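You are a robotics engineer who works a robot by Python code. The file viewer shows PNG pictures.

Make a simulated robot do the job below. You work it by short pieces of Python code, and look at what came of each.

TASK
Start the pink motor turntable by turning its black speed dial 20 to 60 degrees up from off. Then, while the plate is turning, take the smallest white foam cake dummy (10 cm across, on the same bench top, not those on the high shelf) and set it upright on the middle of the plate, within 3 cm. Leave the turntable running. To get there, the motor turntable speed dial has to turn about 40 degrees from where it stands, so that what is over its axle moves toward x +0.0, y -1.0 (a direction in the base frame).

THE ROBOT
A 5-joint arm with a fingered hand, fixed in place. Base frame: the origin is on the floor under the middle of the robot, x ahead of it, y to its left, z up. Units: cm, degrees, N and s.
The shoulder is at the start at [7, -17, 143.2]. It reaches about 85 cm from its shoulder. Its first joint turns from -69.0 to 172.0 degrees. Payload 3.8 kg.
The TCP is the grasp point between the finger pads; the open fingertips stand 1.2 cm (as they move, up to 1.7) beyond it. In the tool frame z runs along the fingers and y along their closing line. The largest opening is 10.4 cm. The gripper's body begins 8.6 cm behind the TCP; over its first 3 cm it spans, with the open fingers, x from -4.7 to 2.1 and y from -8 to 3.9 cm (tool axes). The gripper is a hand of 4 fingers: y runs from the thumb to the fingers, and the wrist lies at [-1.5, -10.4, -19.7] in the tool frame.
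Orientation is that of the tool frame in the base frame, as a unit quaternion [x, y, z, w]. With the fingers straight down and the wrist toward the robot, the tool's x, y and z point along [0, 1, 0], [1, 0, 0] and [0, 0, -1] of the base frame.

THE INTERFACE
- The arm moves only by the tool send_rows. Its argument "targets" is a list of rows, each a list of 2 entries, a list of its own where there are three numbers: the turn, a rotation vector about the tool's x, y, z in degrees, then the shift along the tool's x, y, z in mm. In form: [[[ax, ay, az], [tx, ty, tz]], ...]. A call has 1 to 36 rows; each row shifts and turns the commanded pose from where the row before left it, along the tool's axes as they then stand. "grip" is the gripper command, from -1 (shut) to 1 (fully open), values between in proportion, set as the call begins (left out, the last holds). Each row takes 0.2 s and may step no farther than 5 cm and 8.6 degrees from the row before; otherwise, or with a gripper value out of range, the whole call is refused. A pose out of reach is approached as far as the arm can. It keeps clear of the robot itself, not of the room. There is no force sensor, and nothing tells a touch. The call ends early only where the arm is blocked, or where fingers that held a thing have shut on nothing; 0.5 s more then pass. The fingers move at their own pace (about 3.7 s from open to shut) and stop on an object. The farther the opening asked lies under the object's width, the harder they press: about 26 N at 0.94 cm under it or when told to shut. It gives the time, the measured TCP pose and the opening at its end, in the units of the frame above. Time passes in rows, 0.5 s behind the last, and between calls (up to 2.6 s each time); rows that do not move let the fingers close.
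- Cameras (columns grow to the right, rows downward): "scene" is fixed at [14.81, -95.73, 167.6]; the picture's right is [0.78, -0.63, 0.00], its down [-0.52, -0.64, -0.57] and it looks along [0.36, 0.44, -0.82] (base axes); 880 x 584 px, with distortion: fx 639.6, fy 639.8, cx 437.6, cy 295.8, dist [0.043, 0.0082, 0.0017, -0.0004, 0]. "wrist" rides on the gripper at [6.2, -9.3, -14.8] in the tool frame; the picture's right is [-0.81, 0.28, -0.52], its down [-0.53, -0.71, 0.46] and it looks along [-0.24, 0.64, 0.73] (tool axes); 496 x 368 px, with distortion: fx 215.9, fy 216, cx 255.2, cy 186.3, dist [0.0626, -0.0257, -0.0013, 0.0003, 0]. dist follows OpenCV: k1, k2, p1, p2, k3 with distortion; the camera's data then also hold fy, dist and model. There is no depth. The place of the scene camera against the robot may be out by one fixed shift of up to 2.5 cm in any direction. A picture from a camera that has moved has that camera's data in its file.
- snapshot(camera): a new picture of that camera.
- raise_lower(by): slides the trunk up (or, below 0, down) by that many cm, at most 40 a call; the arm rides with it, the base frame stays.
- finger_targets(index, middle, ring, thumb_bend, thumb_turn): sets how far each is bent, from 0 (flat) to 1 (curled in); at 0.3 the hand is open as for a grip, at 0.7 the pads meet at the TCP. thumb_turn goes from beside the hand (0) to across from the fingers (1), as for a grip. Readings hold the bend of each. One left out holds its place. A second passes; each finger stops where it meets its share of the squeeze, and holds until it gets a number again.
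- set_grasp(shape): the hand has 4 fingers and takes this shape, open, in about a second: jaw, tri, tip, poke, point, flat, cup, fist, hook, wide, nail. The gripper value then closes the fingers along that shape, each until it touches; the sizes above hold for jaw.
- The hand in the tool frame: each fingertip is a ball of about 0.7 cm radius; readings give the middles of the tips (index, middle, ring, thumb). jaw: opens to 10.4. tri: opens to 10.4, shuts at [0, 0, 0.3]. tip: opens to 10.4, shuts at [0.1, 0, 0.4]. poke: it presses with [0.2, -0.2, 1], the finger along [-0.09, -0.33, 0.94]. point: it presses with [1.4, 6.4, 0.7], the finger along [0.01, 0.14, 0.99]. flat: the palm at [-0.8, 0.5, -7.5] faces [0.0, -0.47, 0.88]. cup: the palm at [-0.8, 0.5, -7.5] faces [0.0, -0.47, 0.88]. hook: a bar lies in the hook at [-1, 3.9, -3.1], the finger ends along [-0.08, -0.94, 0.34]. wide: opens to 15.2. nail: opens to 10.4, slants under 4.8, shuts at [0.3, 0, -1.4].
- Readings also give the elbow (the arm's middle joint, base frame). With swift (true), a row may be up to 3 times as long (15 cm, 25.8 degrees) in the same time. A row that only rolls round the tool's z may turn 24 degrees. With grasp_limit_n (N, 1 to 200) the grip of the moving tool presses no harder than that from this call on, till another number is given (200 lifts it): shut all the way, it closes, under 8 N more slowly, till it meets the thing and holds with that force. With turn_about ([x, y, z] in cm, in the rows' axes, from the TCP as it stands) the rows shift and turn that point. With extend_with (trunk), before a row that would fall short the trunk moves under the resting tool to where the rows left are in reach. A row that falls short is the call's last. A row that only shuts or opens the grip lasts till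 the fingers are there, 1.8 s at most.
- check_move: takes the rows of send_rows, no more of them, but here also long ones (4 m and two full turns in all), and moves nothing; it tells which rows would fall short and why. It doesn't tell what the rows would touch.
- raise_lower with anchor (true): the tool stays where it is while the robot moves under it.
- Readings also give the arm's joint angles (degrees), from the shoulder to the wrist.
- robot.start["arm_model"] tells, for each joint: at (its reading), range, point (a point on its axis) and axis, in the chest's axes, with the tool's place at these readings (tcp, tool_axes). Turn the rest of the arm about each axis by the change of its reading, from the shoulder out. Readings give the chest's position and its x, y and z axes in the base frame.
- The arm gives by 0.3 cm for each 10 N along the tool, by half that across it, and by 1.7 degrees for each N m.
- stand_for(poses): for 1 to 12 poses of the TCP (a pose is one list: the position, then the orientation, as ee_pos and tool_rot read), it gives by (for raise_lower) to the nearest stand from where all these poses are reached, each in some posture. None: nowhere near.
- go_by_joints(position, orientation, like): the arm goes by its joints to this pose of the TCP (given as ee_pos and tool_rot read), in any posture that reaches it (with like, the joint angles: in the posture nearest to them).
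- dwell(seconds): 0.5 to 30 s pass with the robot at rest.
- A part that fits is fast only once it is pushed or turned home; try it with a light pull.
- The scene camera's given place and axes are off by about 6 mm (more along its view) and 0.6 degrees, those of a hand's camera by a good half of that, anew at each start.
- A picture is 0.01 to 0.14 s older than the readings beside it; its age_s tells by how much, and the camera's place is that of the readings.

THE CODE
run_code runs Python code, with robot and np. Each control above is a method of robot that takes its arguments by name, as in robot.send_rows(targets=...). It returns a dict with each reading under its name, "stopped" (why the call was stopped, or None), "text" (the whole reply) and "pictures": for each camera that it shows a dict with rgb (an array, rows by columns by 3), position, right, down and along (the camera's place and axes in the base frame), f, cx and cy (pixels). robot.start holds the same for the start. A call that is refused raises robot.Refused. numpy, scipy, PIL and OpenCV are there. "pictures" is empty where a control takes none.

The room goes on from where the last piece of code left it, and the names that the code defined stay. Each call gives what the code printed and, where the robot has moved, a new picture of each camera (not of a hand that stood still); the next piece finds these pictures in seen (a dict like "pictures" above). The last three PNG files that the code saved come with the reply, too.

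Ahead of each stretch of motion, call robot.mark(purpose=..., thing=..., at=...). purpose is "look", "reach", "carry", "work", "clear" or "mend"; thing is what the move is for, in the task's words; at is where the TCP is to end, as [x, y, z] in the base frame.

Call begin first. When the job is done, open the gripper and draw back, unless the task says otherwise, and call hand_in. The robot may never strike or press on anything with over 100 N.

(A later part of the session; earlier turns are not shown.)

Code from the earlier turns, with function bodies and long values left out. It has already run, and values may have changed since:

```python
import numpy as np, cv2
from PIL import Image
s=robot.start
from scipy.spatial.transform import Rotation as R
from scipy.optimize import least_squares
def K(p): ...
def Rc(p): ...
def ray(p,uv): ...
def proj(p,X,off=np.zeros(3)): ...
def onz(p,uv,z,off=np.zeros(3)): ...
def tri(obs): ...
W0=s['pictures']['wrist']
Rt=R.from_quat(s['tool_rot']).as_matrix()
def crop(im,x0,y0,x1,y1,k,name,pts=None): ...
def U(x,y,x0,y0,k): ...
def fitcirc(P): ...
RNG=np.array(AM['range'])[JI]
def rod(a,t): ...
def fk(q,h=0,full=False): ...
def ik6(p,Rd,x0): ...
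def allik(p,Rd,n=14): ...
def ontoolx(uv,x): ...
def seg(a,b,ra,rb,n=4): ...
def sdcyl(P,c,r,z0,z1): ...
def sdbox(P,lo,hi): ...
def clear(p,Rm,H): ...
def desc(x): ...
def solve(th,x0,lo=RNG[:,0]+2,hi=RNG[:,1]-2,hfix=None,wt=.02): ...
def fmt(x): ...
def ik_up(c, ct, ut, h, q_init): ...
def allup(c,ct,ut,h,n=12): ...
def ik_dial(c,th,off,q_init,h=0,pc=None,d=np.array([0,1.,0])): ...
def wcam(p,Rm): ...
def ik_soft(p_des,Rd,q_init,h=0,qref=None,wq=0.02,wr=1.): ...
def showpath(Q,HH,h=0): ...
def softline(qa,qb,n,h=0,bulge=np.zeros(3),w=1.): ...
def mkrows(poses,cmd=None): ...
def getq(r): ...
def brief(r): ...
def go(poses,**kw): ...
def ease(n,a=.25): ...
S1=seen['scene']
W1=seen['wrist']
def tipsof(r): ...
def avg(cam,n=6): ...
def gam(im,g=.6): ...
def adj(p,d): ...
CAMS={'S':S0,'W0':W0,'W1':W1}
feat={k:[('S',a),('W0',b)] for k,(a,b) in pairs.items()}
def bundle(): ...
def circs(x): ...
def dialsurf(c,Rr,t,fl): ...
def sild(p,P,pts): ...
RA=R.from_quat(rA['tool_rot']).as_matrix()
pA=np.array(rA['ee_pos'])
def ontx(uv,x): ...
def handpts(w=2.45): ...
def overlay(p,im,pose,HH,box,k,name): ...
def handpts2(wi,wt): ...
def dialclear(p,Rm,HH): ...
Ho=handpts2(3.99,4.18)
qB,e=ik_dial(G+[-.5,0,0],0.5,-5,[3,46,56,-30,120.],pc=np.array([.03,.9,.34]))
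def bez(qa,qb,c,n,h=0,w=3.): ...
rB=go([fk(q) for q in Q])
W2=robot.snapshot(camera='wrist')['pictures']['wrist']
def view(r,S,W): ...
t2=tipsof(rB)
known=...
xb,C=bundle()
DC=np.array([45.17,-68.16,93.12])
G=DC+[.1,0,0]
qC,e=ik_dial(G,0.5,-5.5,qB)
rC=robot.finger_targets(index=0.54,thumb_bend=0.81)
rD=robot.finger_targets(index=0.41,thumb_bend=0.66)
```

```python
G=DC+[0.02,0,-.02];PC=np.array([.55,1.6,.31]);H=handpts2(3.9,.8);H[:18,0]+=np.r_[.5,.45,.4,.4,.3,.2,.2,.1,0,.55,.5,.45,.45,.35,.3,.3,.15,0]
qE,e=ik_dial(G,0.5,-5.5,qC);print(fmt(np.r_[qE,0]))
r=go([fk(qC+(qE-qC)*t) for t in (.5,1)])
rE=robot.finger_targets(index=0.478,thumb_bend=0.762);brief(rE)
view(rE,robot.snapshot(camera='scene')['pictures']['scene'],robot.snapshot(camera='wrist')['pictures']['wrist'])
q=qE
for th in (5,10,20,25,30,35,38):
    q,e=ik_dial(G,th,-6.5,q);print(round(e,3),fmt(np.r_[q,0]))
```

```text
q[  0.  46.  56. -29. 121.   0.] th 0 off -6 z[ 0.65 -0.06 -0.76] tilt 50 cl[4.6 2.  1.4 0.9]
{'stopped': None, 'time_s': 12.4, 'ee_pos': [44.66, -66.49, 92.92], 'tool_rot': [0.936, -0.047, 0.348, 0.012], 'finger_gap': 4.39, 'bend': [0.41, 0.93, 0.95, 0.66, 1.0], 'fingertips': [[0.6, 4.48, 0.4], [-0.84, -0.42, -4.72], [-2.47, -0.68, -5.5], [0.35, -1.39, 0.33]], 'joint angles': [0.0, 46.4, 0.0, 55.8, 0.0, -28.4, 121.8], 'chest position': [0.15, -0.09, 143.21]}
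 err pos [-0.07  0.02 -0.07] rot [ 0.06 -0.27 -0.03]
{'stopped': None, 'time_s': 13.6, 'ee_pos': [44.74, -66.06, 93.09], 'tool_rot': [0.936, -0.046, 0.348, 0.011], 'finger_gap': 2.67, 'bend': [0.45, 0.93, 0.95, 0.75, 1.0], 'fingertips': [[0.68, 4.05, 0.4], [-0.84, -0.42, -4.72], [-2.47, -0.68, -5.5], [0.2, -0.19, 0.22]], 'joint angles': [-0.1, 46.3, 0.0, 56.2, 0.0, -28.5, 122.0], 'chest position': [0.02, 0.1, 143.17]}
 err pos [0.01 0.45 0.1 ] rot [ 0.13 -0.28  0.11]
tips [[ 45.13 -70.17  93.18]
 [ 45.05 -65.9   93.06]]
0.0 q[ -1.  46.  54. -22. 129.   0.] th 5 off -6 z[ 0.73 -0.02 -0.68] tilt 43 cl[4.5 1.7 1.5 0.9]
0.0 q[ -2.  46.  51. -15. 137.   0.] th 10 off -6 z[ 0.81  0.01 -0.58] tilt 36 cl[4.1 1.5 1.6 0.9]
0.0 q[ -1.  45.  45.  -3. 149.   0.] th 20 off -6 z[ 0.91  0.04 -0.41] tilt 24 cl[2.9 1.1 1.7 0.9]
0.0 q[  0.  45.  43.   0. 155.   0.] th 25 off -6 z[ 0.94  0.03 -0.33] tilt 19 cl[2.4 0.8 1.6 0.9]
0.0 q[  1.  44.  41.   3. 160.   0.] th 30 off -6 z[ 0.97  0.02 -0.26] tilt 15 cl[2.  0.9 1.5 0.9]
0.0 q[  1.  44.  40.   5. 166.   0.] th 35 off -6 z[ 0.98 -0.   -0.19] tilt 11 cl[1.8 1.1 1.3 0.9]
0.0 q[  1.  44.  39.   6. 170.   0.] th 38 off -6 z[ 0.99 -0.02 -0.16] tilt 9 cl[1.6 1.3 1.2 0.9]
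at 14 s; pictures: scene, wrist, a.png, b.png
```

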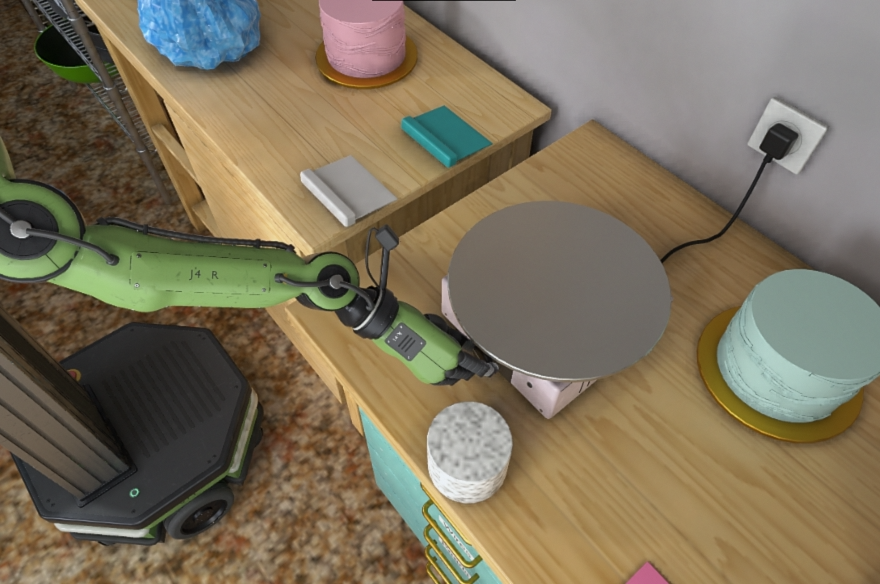

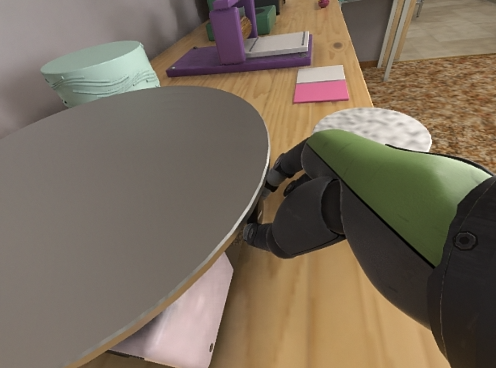

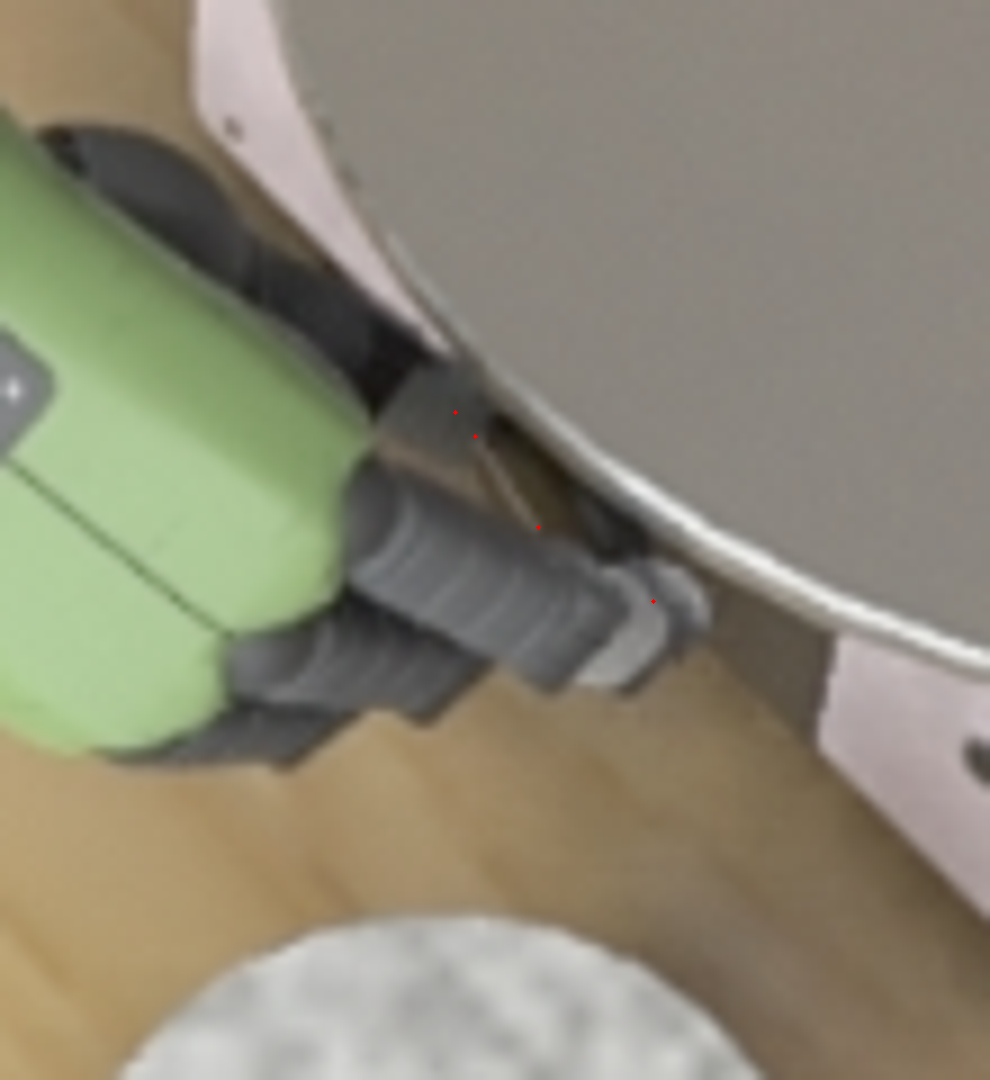

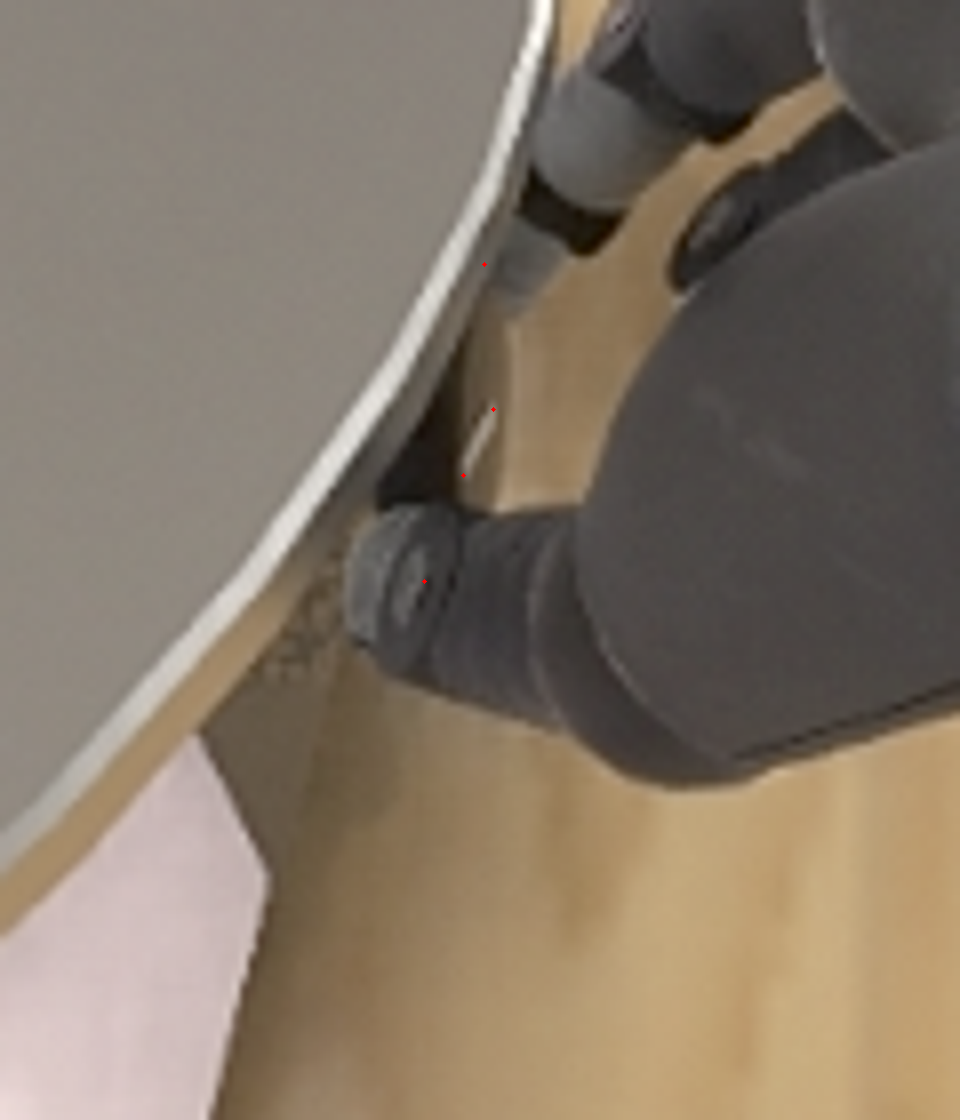

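```python
Q=[];q=qE;PC1=np.array([.5,1.8,.3]);G1=G+[.1,0,0]
for t in ease(13):
    u=min(1,t*3)
    q,e=ik_dial(G+(G1-G)*u,0.5+37.5*t,-5.5-1.5*u,q,pc=PC+(PC1-PC)*u);Q.append(q)
print(np.min([clear(*fk(q),H) for q in Q],0),Q[-1])
chk=robot.check_move(targets=mkrows([fk(q) for q in Q]))['text'];print(chk)
if chk.startswith('every'):
    robot.mark(purpose='work',thing='black speed dial',at=fk(Q[-1])[0].round(1).tolist())
    rF=go([fk(q) for q in Q]);qF=Q[-1]
    S3=robot.snapshot(camera='scene')['pictures']['scene'];W3=robot.snapshot(camera='wrist')['pictures']['wrist'];view(rF,S3,W3)
```

```text
[1.84 1.08 1.   0.69] [  0.52  44.13  41.41   3.81 170.16]
every row is in reach
fingertips at the last pose, as now bent (base frame): [[45.1, -69.9, 91.9], [40.5, -65.4, 94.2], [39.5, -64.1, 93.3], [45.4, -66.4, 94.1]]
{'stopped': None, 'time_s': 16.5, 'ee_pos': [44.96, -66.38, 93.88], 'tool_rot': [0.718, -0.26, 0.612, -0.203], 'finger_gap': 2.33, 'bend': [0.46, 0.93, 0.95, 0.74, 1.0], 'fingertips': [[0.72, 3.83, 0.35], [-0.84, -0.42, -4.72], [-2.47, -0.68, -5.5], [-0.76, 0.18, 0.01]], 'joint angles': [0.2, 44.1, 0.0, 41.6, 0.0, 3.6, 170.2], 'chest position': [-0.14, 0.16, 143.18]}
 err pos [-0.2   0.05  0.02] rot [-0.02  0.18 -0.09]
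tips [[ 44.91 -69.83  92.04]
 [ 44.86 -66.05  93.18]]
at 17 s; pictures: scene, wrist, a.png, b.png
```

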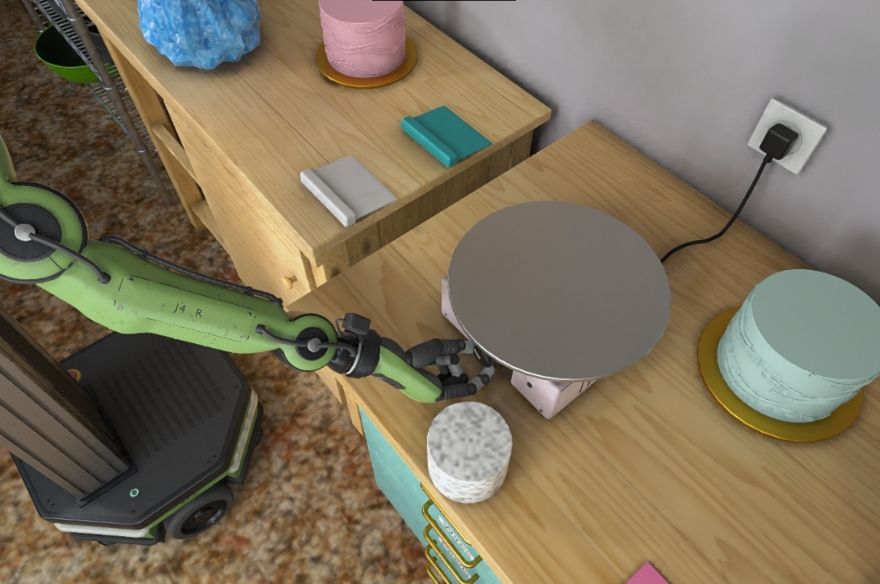

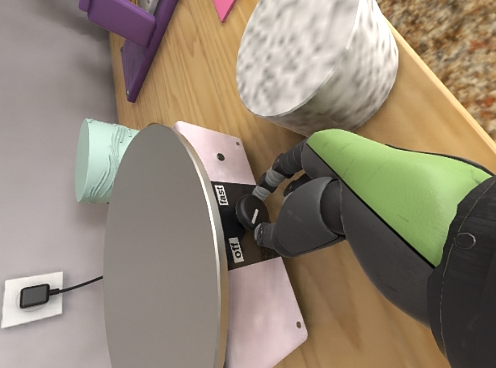

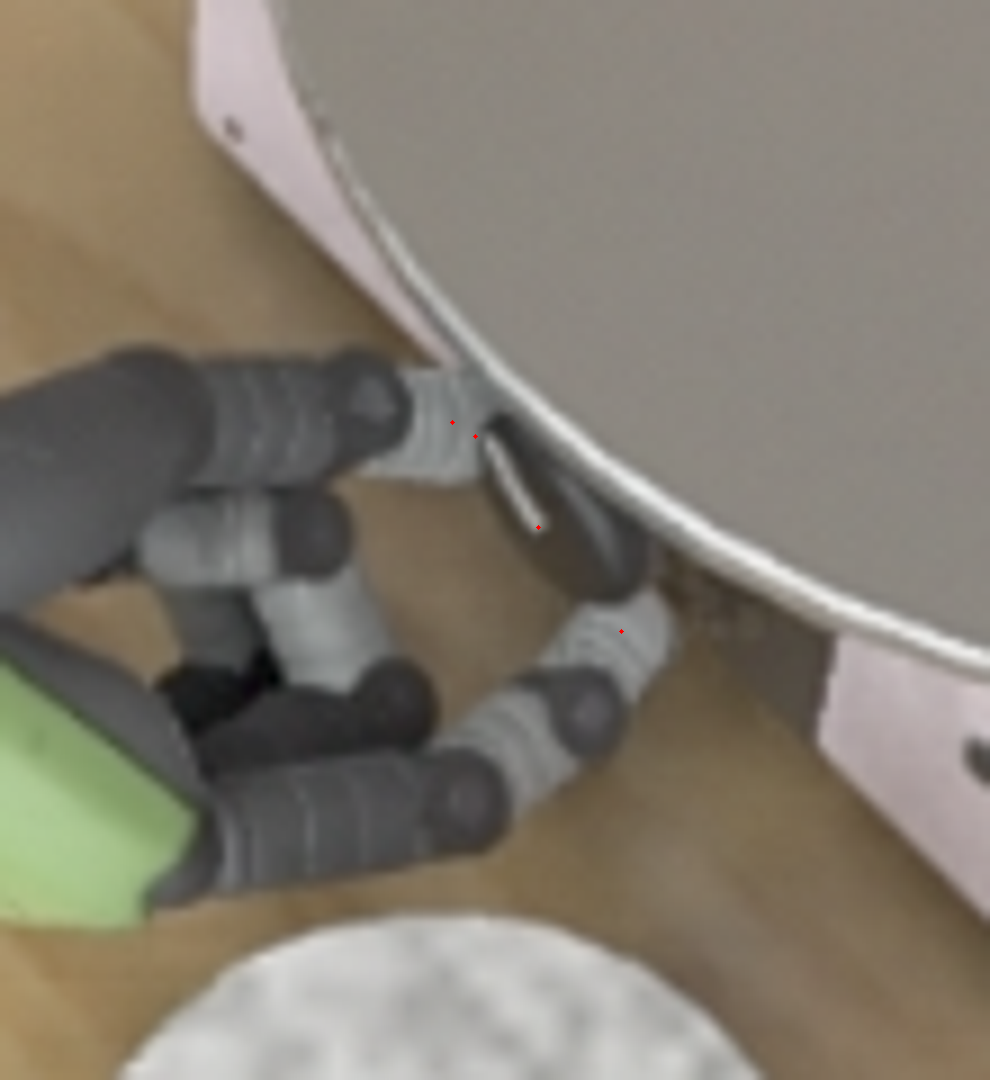

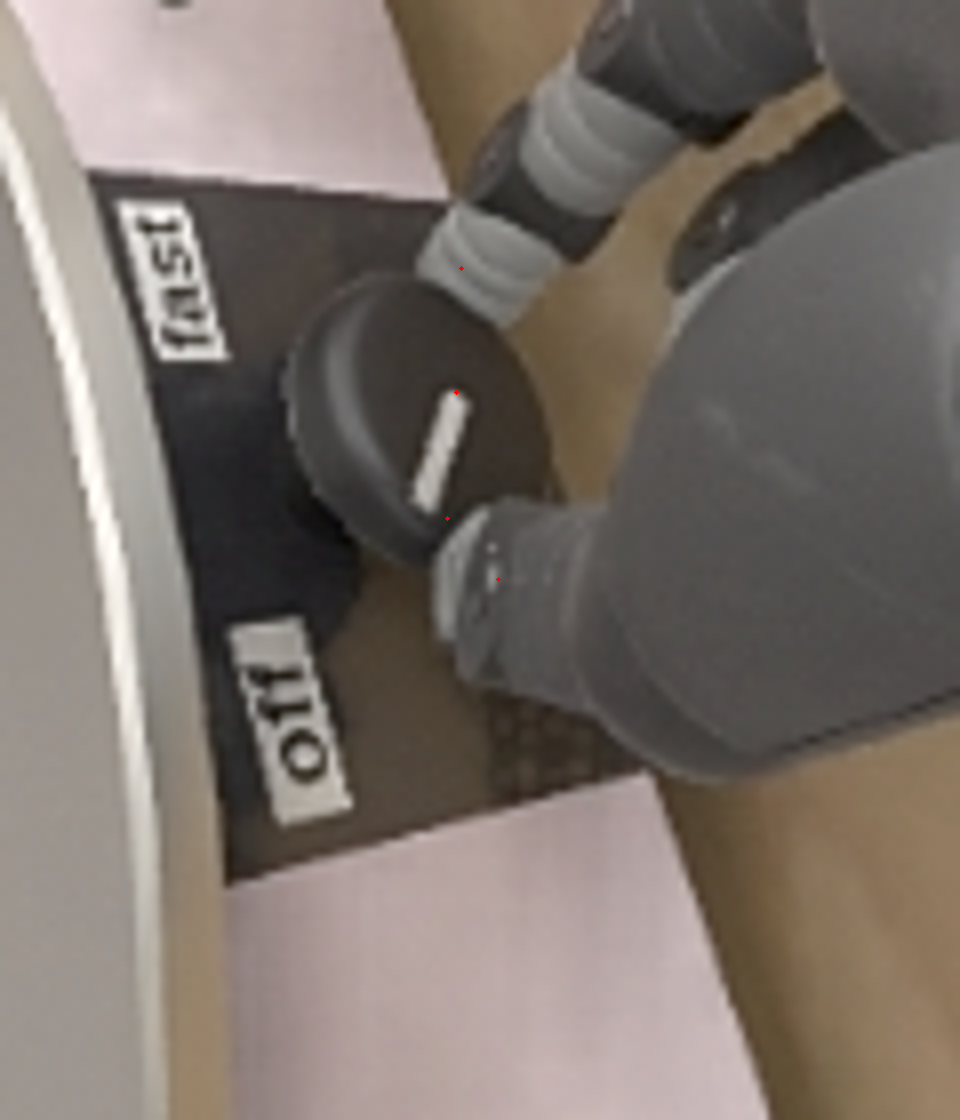

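```python
def onx(p,uv,x):
    d=ray(p,uv);o=np.array(p['position']);return o+d*(x-o[0])/d[0]
def rect(p,im,x=44.62,half=2.4,n=480):
    a=np.linspace(half,-half,n);Y,Z=np.meshgrid(a,a)
    uv=proj(p,np.c_[np.full(n*n,x),DC[1]+Y.ravel(),DC[2]+Z.ravel()]).reshape(n,n,2).astype(np.float32)
    return cv2.remap(im,uv[...,0],uv[...,1],cv2.INTER_CUBIC)
def ptr_angle(p,im,guess):
    # line direction of the bright mark, measured in the picture and carried onto the dial's face
    g=im.astype(float).mean(2);k=8
    e=np.array([0,np.cos(np.radians(guess)),np.sin(np.radians(guess))]);c=np.array([44.62,DC[1],DC[2]])
    a,b=proj(p,[c,c+1.55*e]);m=(a+b)/2;x0,y0=(m-16).astype(int)
    sub=cv2.resize(g[y0:y0+33,x0:x0+33],None,fx=k,fy=k,interpolation=cv2.INTER_CUBIC)
    yy,xx=np.mgrid[:sub.shape[0],:sub.shape[1]];P=np.dstack([x0+(xx+.5)/k-.5,y0+(yy+.5)/k-.5])
    near=np.linalg.norm(P-m,axis=2)<3;i=np.unravel_index(np.argmax(sub*near),sub.shape)
    bg=np.percentile(sub[np.linalg.norm(P-m,axis=2)<5],40);th=bg+.55*(sub[i]-bg)
    n,lab=cv2.connectedComponents((sub>th).astype(np.uint8));pts=P[lab==lab[i]]
    mu=pts.mean(0);v=np.linalg.svd(pts-mu,full_matrices=False)[2][0];tt=(pts-mu)@v
    A,B=onx(p,mu+v*tt.min(),44.62),onx(p,mu+v*tt.max(),44.62)
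    if A[2]>B[2]:A,B=B,A
    return round(float(np.degrees(np.arctan2(B[2]-A[2],B[1]-A[1]))),1),A,B
print('before',ptr_angle(C['S'],S1['rgb'],30),ptr_angle(C['W1'],W1['rgb'],30))
print('now',ptr_angle(C['S'],S3['rgb'],40),ptr_angle(adj(W3,xb[6:12]),W3['rgb'],40))
Image.fromarray(np.hstack([rect(C['W1'],W1['rgb']),rect(adj(W3,xb[6:12]),W3['rgb'])])).save('a.png')
Image.fromarray(np.hstack([rect(C['S'],S1['rgb']),rect(C['S'],S3['rgb'])])).save('b.png')
pF,RF=fk(qF);IT=np.array([.65,3.8,.38])
def ik_tip(c,Rd,q_init,ct=IT,h=0):
    def f(q):
        p,Rm=fk(q,h);return np.r_[10*(p+Rm@ct-c),.1*np.degrees(R.from_matrix(Rd.T@Rm).as_rotvec())]
    return least_squares(f,q_init,bounds=(RNG[:,0]+1.5,RNG[:,1]-1.5)).x
for d in (0,.5,1,1.4):
    q=ik_tip(pF+RF@IT+d*np.array([0,np.sin(np.radians(46)),-np.cos(np.radians(46))]),RF,qF);print(d,fmt(np.r_[q,0]),np.degrees(R.from_matrix(fk(q)[1]@RF.T).as_rotvec()))
```

```text
before (29.8, array([ 44.62, -68.17,  93.17]), array([ 44.62, -66.78,  93.96])) (27.7, array([ 44.62, -67.96,  93.36]), array([ 44.62, -66.63,  94.05]))
now (39.7, array([ 44.62, -68.22,  93.21]), array([ 44.62, -67.01,  94.21])) (40.4, array([ 44.62, -68.08,  93.13]), array([ 44.62, -66.84,  94.18]))
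0 q[  1.  44.  41.   4. 170.   0.] th 38 off -7 z[ 0.99 -0.03 -0.16] tilt 10 cl[1.8 1.5 1.  0.7] [0. 0. 0.]
0.5 q[  0.  44.  41.   4. 170.   0.] th 38 off -7 z[ 0.99 -0.02 -0.17] tilt 10 cl[1.5 1.8 1.3 0.7] [0.19 0.12 0.17]
1 q[  0.  43.  41.   4. 170.   0.] th 38 off -7 z[ 0.99 -0.02 -0.17] tilt 10 cl[1.2 2.1 1.7 0.7] [0.38 0.23 0.34]
1.4 q[  0.  43.  41.   4. 169.   0.] th 38 off -7 z[ 0.99 -0.02 -0.17] tilt 10 cl[0.9 2.4 1.9 0.7] [0.53 0.32 0.47]
at 17 s; pictures: a.png, b.png
```

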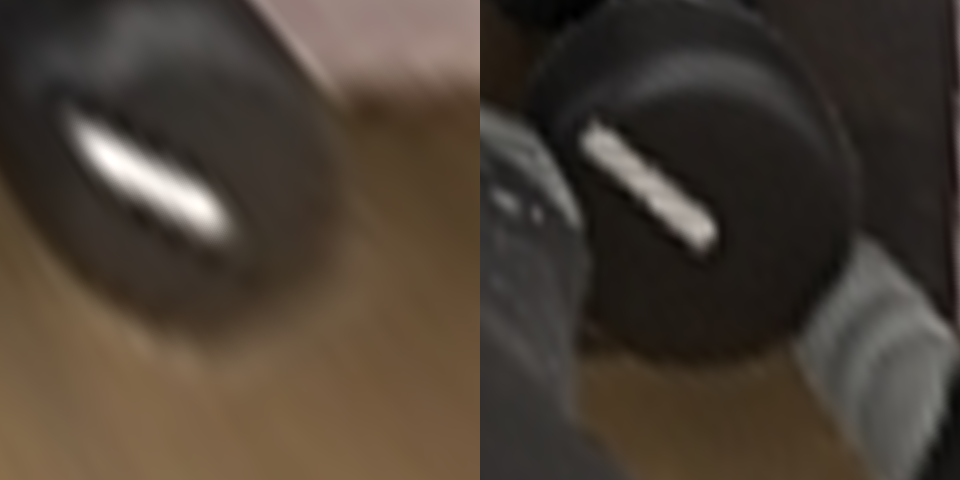

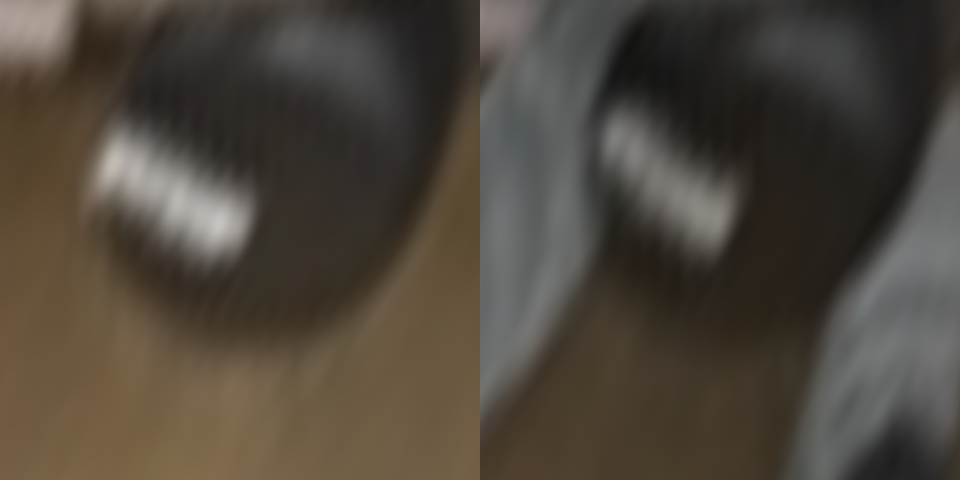

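```python
robot.mark(purpose='work',thing='black speed dial',at=[45.3,-65.7,93.3])
rG=robot.finger_targets(thumb_bend=0.60);brief(rG)
def look(r,guess):
    S=robot.snapshot(camera='scene')['pictures']['scene'];W=robot.snapshot(camera='wrist')['pictures']['wrist'];view(r,S,W)
    cw=adj(W,xb[6:12]);print('pointer',ptr_angle(C['S'],S['rgb'],guess),ptr_angle(cw,W['rgb'],guess))
    Image.fromarray(np.hstack([rect(C['S'],S['rgb']),rect(cw,W['rgb'])])).save('c.png');return S,W
S4,W4=look(rG,42)
```

```text
{'stopped': None, 'time_s': 17.8, 'ee_pos': [45.34, -66.43, 93.76], 'tool_rot': [0.718, -0.26, 0.613, -0.203], 'finger_gap': 4.42, 'bend': [0.47, 0.93, 0.95, 0.63, 1.0], 'fingertips': [[0.94, 3.68, 0.48], [-0.84, -0.42, -4.72], [-2.47, -0.68, -5.5], [-1.04, -1.89, 0.18]], 'joint angles': [0.7, 44.1, 0.0, 41.1, 0.0, 3.7, 170.0], 'chest position': [0.01, -0.15, 143.28]}
 err pos [ 0.18  0.   -0.1 ] rot [-0.05  0.1  -0.11]
tips [[ 45.46 -69.91  92.16]
 [ 45.63 -64.31  94.08]]
pointer (32.5, array([ 44.62, -68.2 ,  93.18]), array([ 44.62, -66.83,  94.05])) (31.4, array([ 44.62, -68.07,  93.15]), array([ 44.62, -66.7 ,  93.98]))
at 18 s; pictures: scene, wrist, a.png, b.png, c.png
```

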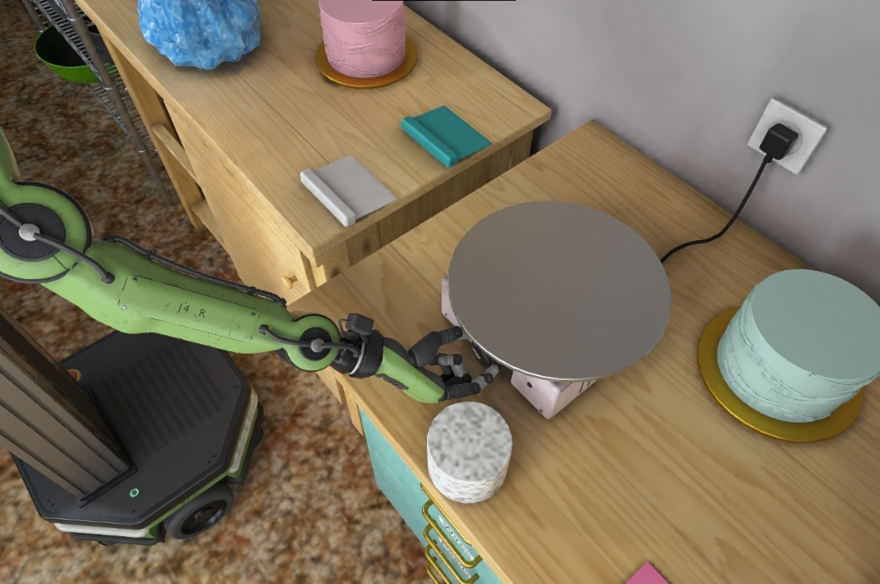

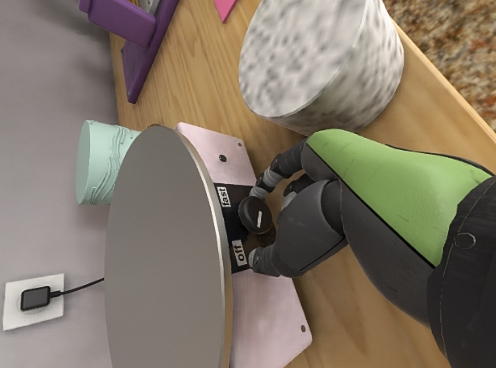

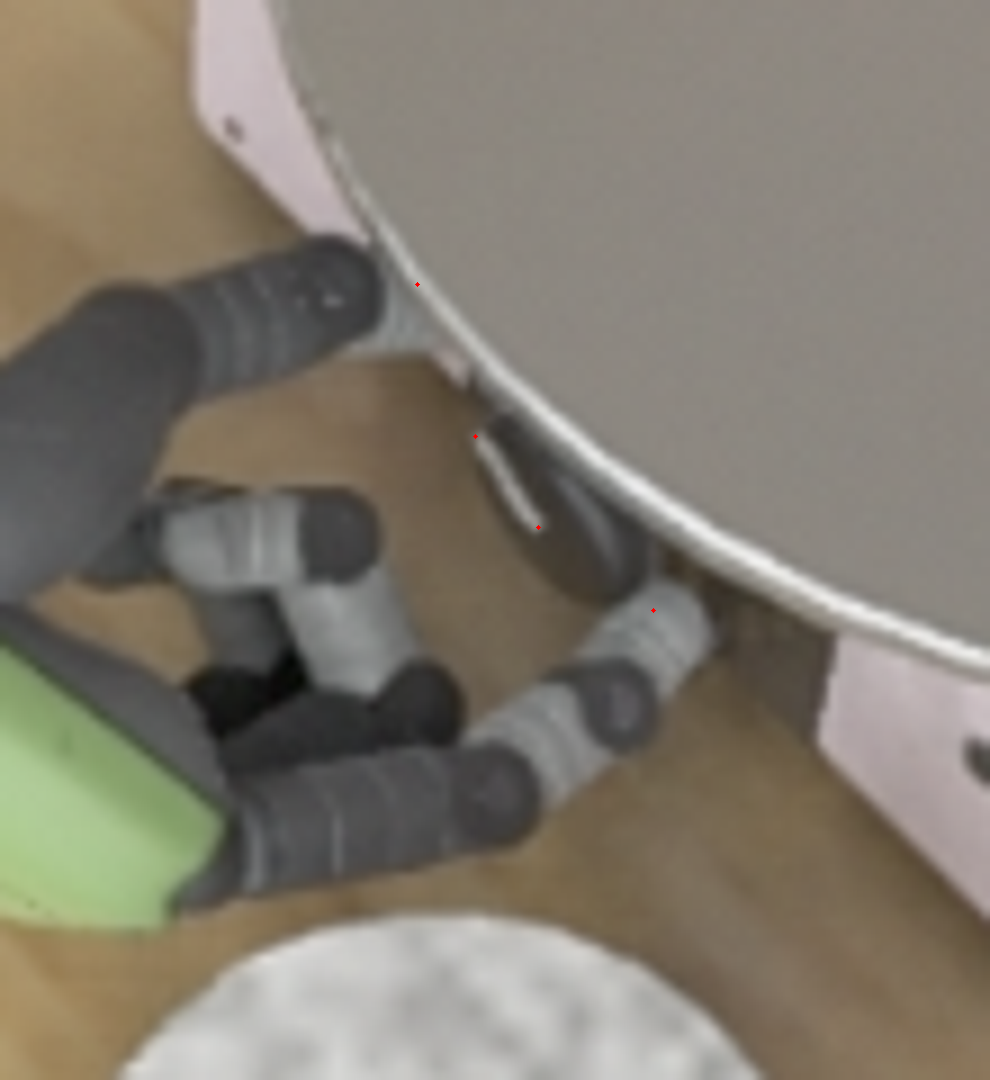

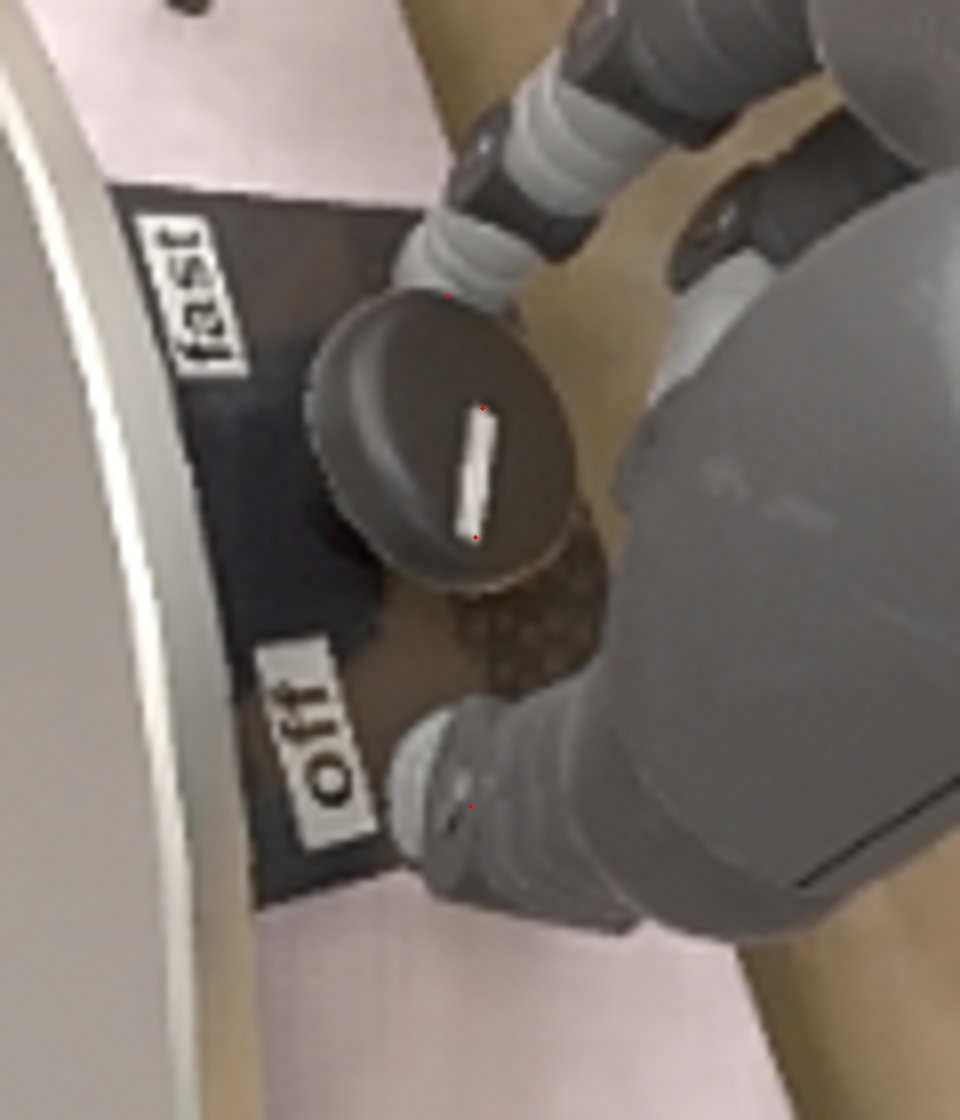

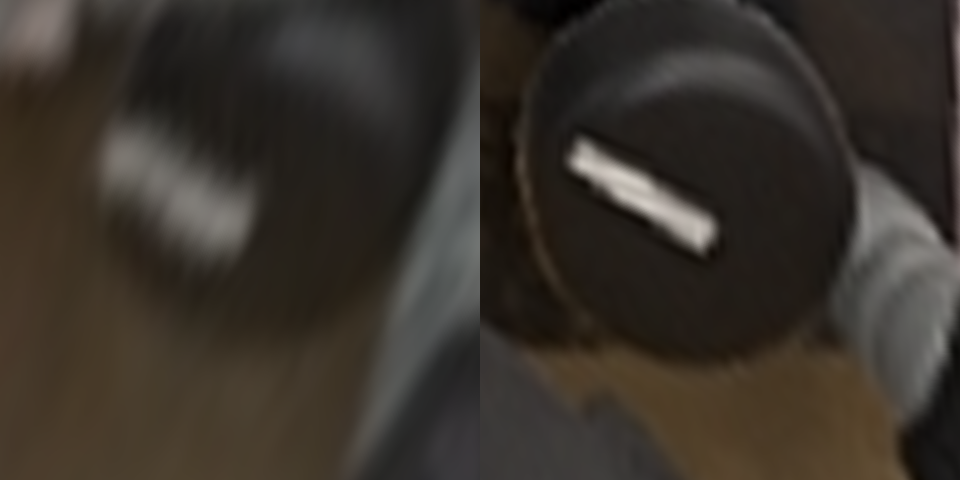

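```python
def roll(q_from,d,ang,n=4,extra=np.zeros(3)):
    p,Rm=fk(q_from);v=d*np.array([0,np.sin(np.radians(ang)),-np.cos(np.radians(ang))])+extra
    Q=[ik_tip(p+Rm@IT+v*t,Rm,q_from) for t in ease(n)]
    print(fmt(np.r_[Q[-1],0]));return go([fk(q) for q in Q]),Q[-1]
rH,qH=roll(qF,0.85,41,5)
S5,W5=look(rH,60)
```

```text
q[  1.  43.  41.   4. 170.   0.] th 38 off -7 z[ 0.99 -0.02 -0.17] tilt 10 cl[1.2 2.  1.6 0.7]
{'stopped': None, 'time_s': 19.4, 'ee_pos': [45.2, -65.85, 93.21], 'tool_rot': [0.719, -0.261, 0.61, -0.206], 'finger_gap': 4.3, 'bend': [0.47, 0.93, 0.95, 0.63, 1.0], 'fingertips': [[0.33, 3.65, 0.38], [-0.84, -0.42, -4.72], [-2.47, -0.68, -5.5], [-1.04, -1.89, 0.18]], 'joint angles': [0.7, 43.5, 0.0, 41.2, 0.0, 3.7, 169.6], 'chest position': [0.01, -0.11, 143.28]}
 err pos [ 0.05  0.03 -0.03] rot [ 0.06  0.18 -0.13]
tips [[ 45.16 -68.91  91.15]
 [ 45.49 -63.73  93.54]]
pointer (31.7, array([ 44.62, -68.19,  93.2 ]), array([ 44.62, -66.84,  94.04])) (30.2, array([ 44.62, -68.26,  92.93]), array([ 44.62, -66.73,  93.82]))
at 19 s; pictures: scene, wrist, a.png, b.png, c.png
```

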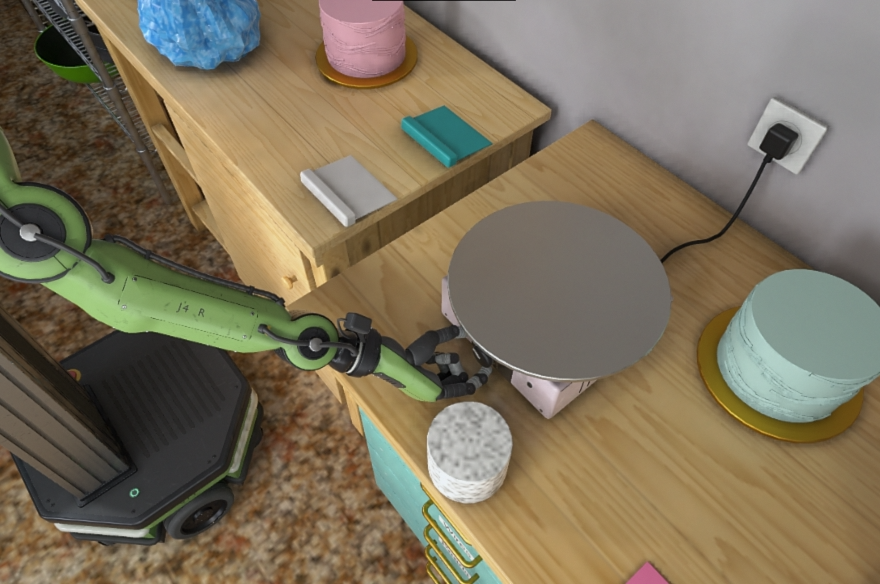

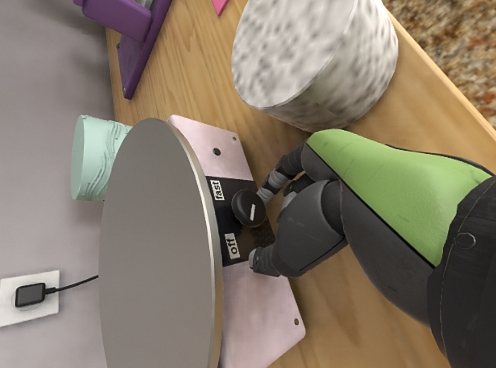

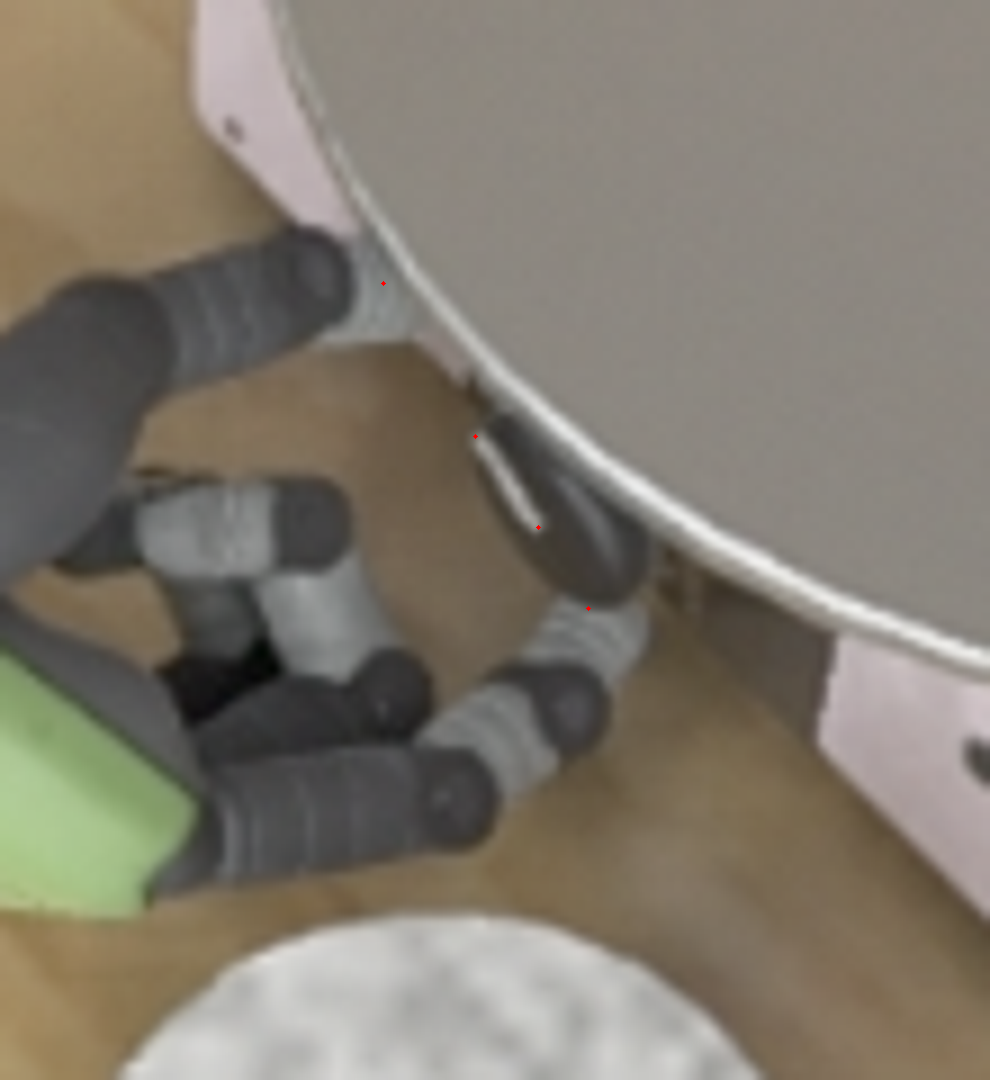

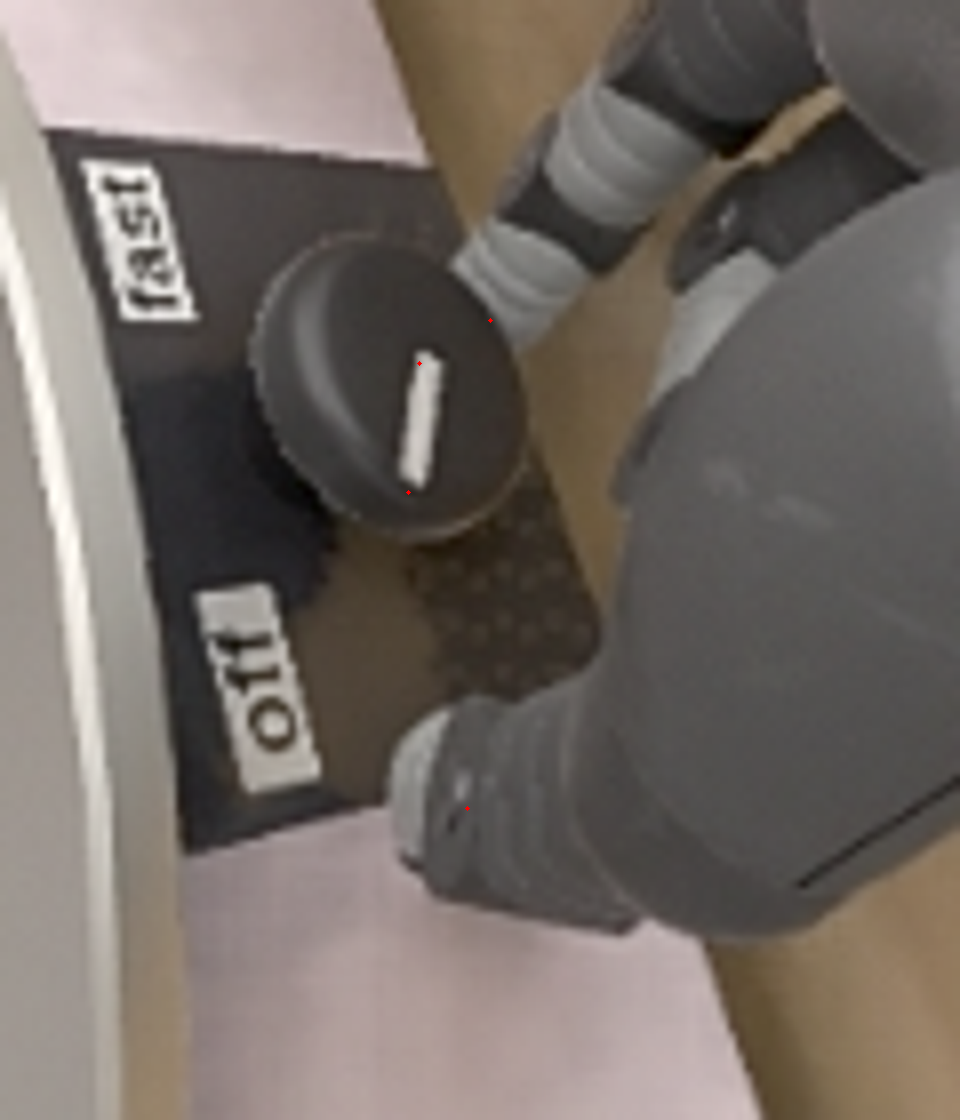

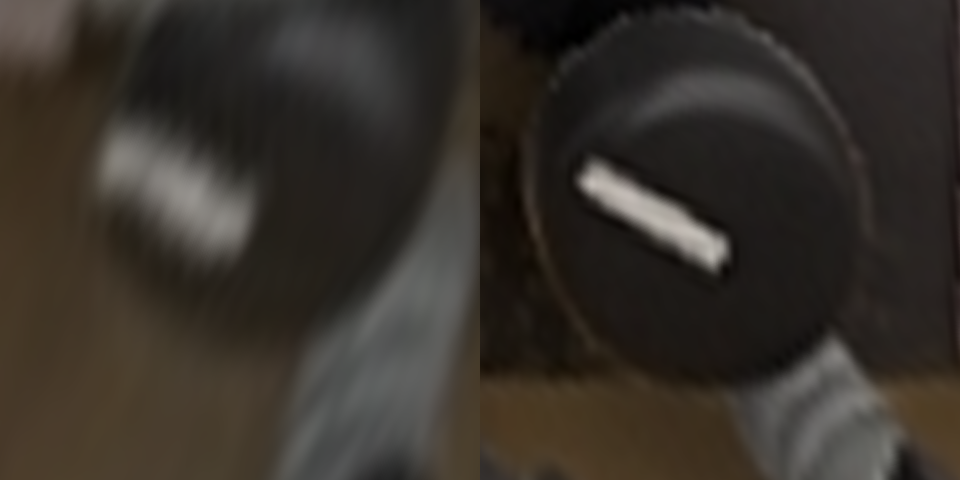

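```python
for r_,W_,obs in ((rH,W5,[('tIP',(305,280),(470,800)),('tMP',(115,360),(590,790))]),(rF,W3,[('tIP',(360,410),(520,590)),('tMP',(150,420),(660,610))])):
    Rm=R.from_quat(r_['tool_rot']).as_matrix();p=np.array(r_['ee_pos']);print(r_['fingertips'][3])
    for n,a,b in obs:
        X,e=tri([(C['S'],U(*a,420,300,9)),(adj(W_,xb[6:12]),U(*b,200,160,8))]);print(n,X,Rm.T@(X-p),e)
        d=Rm.T@ray(C['S'],U(*a,420,300,9));o=Rm.T@(C['S']['position']-p);print('   on plane',o+d*(r_['fingertips'][3][0]-o[0])/d[0])
def hand3(wi,wt,tx):
    Hh=handpts2(wi,wt);Hh[:18,0]+=np.r_[np.array([1,.95,.9,.9,.75,.6,.6,.4,.2])*tx,.55,.5,.45,.45,.35,.3,.3,.15,0];return Hh
p,Rm=fk(qH);print('dial in tool',Rm.T@(DC-p),Rm)
for d in (0,.5,1):
    for wt,tx in ((1.5,1.65),(.4,1.85),(0,2.6)):
        pp=p+d*np.array([0,-np.sin(.7),np.cos(.7)]);print(d,wt,tx,clear(pp,Rm,hand3(4.6,wt,tx)),pp+Rm@[tx,-wt,.25]-DC)
```

```text
[-1.04, -1.89, 0.18]
tIP [ 43.98 -63.63  94.99] [-0.16 -2.67 -1.56] [array([-0. ,  0.3]), array([-0.3,  0.5])]
   on plane [-1.04 -2.52 -1.04]
tMP [ 40.57 -63.44  96.81] [ 0.71 -3.52 -5.23] [array([ 0.3, -2.7]), array([ 3.6, -5.7])]
   on plane [-1.04 -2.87 -4.5 ]
[-0.76, 0.18, 0.01]
tIP [ 43.43 -65.55  94.46] [-0.24 -0.81 -1.63] [array([ 0. , -0.1]), array([ 0.2, -0.2])]
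   on plane [-0.76 -0.67 -1.35]
tMP [ 40.31 -64.54  96.39] [ 0.26 -2.39 -5.05] [array([ 0.2, -0.9]), array([ 1.3, -1.5])]
   on plane [-0.76 -2.09 -4.6 ]
dial in tool [1.34 1.84 0.09] [[ 0.12 -0.12  0.99]
 [-0.63 -0.78 -0.02]
 [ 0.77 -0.61 -0.17]]
0 1.5 1.65 [1.22 1.99 0.49 0.48] [0.6  2.41 2.27]
0 0.4 1.85 [1.22 1.99 0.79 0.59] [0.49 1.42 1.75]
0 0 2.6 [1.22 1.99 0.43 0.55] [0.53 0.64 2.08]
0.5 1.5 1.65 [1.6  1.67 0.1  0.48] [0.6  2.09 2.65]
0.5 0.4 1.85 [1.6  1.67 0.4  0.59] [0.49 1.1  2.13]
0.5 0 2.6 [1.6  1.67 0.04 0.55] [0.53 0.32 2.46]
1 1.5 1.65 [ 1.99  1.35 -0.28  0.48] [0.6  1.76 3.03]
1 0.4 1.85 [1.99 1.35 0.02 0.59] [0.49 0.78 2.51]
1 0 2.6 [ 1.99  1.35 -0.34  0.55] [ 0.53 -0.    2.84]
at 19 s; pictures: none, as the robot has not moved
```

```python
def hand3(wi,wt,tx,tz=.2):
    Hh=handpts2(wi,wt);Hh[9:18,0]+=[.55,.5,.45,.45,.35,.3,.3,.15,0]
    tp=(tx,-wt,tz);ti=(-.24+.85*(tx+.76),-wt*.9-.95,tz-1.75);tm=(.3+.53*(tx+.76),-wt*.55-2.45,-5.1)
    Hh[:9]=seg(tp,ti,.78,.9,3)+seg(ti,tm,.9,1.15,3)+seg(tm,(.3,-3.5,-9),1.15,2,3)
    return np.vstack([Hh,seg(ti,tm,.9,1.15,7)])
for d in (0,.5,1):
    for wt,tx in ((1.5,1.65),(.4,1.85),(0,2.6)):
        pp=p+d*np.array([0,-np.sin(.7),np.cos(.7)])-[.3*(wt<1),0,0];print(d,wt,tx,clear(pp,Rm,hand3(4.6,wt,tx)),pp+Rm@[tx,-wt,.2]-DC)
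for th in (15,20,25,30):
    q,e=ik_dial(DC,th,-8,qH,pc=np.array([.9,1.8,.25]));pp,RR=fk(q);print(th,q.round(0),RR[:,2],clear(pp,RR,hand3(4.6,.4,1.4)),clear(pp,RR,hand3(4.6,0,2.4)),pp+RR@[1.4,-.4,.2]-DC)
```

```text
0 1.5 1.65 [1.22 1.99 0.55 0.5 ] [0.55 2.41 2.28]
0 0.4 1.85 [1.22 1.96 1.05 0.91] [0.14 1.43 1.76]
0 0 2.6 [1.22 1.96 0.77 0.87] [0.18 0.64 2.09]
0.5 1.5 1.65 [1.6  1.67 0.16 0.5 ] [0.55 2.09 2.66]
0.5 0.4 1.85 [1.6  1.64 0.67 0.91] [0.14 1.1  2.14]
0.5 0 2.6 [1.6  1.64 0.4  0.87] [0.18 0.32 2.47]
1 1.5 1.65 [ 1.99  1.35 -0.21  0.5 ] [0.55 1.76 3.04]
1 0.4 1.85 [1.99 1.32 0.31 0.91] [0.14 0.78 2.52]
1 0 2.6 [1.99 1.32 0.05 0.87] [ 0.18 -0.    2.85]
15 [ -2.  46.  50. -12. 143.] [ 0.86  0.01 -0.52] [3.34 1.72 0.78 0.54] [3.34 1.72 0.15 0.1 ] [0.51 1.96 1.  ]
20 [ -2.  45.  48.  -7. 149.] [ 0.9   0.02 -0.43] [2.8  1.48 0.86 0.58] [2.8  1.48 0.28 0.23] [0.47 1.86 1.18]
25 [ -1.  45.  46.  -4. 155.] [ 0.93  0.02 -0.36] [2.36 1.28 0.89 0.63] [2.36 1.28 0.32 0.36] [0.42 1.75 1.36]
30 [ -1.  45.  44.  -1. 161.] [ 0.96  0.01 -0.28] [2.01 1.37 0.89 0.67] [2.01 1.37 0.38 0.48] [0.38 1.63 1.51]
at 19 s; pictures: none, as the robot has not moved
```

```python
robot.mark(purpose='mend',thing='black speed dial',at=[45.2,-65.9,93.2])
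rI=robot.finger_targets(index=0.42,thumb_bend=0.67,thumb_turn=0.92);brief(rI)
S6,W6=look(rI,30);print(tipsof(rI)[3]-DC)
```

```text
{'stopped': None, 'time_s': 20.7, 'ee_pos': [45.16, -65.94, 93.17], 'tool_rot': [0.719, -0.262, 0.61, -0.206], 'finger_gap': 4.2, 'bend': [0.42, 0.93, 0.95, 0.67, 0.96], 'fingertips': [[0.67, 4.28, 0.42], [-0.84, -0.42, -4.72], [-2.47, -0.68, -5.5], [1.07, -1.32, 0.29]], 'joint angles': [0.7, 43.4, 0.0, 41.0, 0.0, 3.9, 169.5], 'chest position': [0.0, -0.11, 143.28]}
 err pos [ 0.01 -0.06 -0.07] rot [ 0.13  0.21 -0.21]
tips [[ 45.12 -69.7   90.98]
 [ 45.74 -65.59  94.76]]
pointer (33.1, array([ 44.62, -68.17,  93.19]), array([ 44.62, -66.85,  94.06])) (30.4, array([ 44.62, -68.01,  93.13]), array([ 44.62, -66.65,  93.92]))
[0.57 2.57 1.64]
at 21 s; pictures: scene, wrist, a.png, b.png, c.png
```

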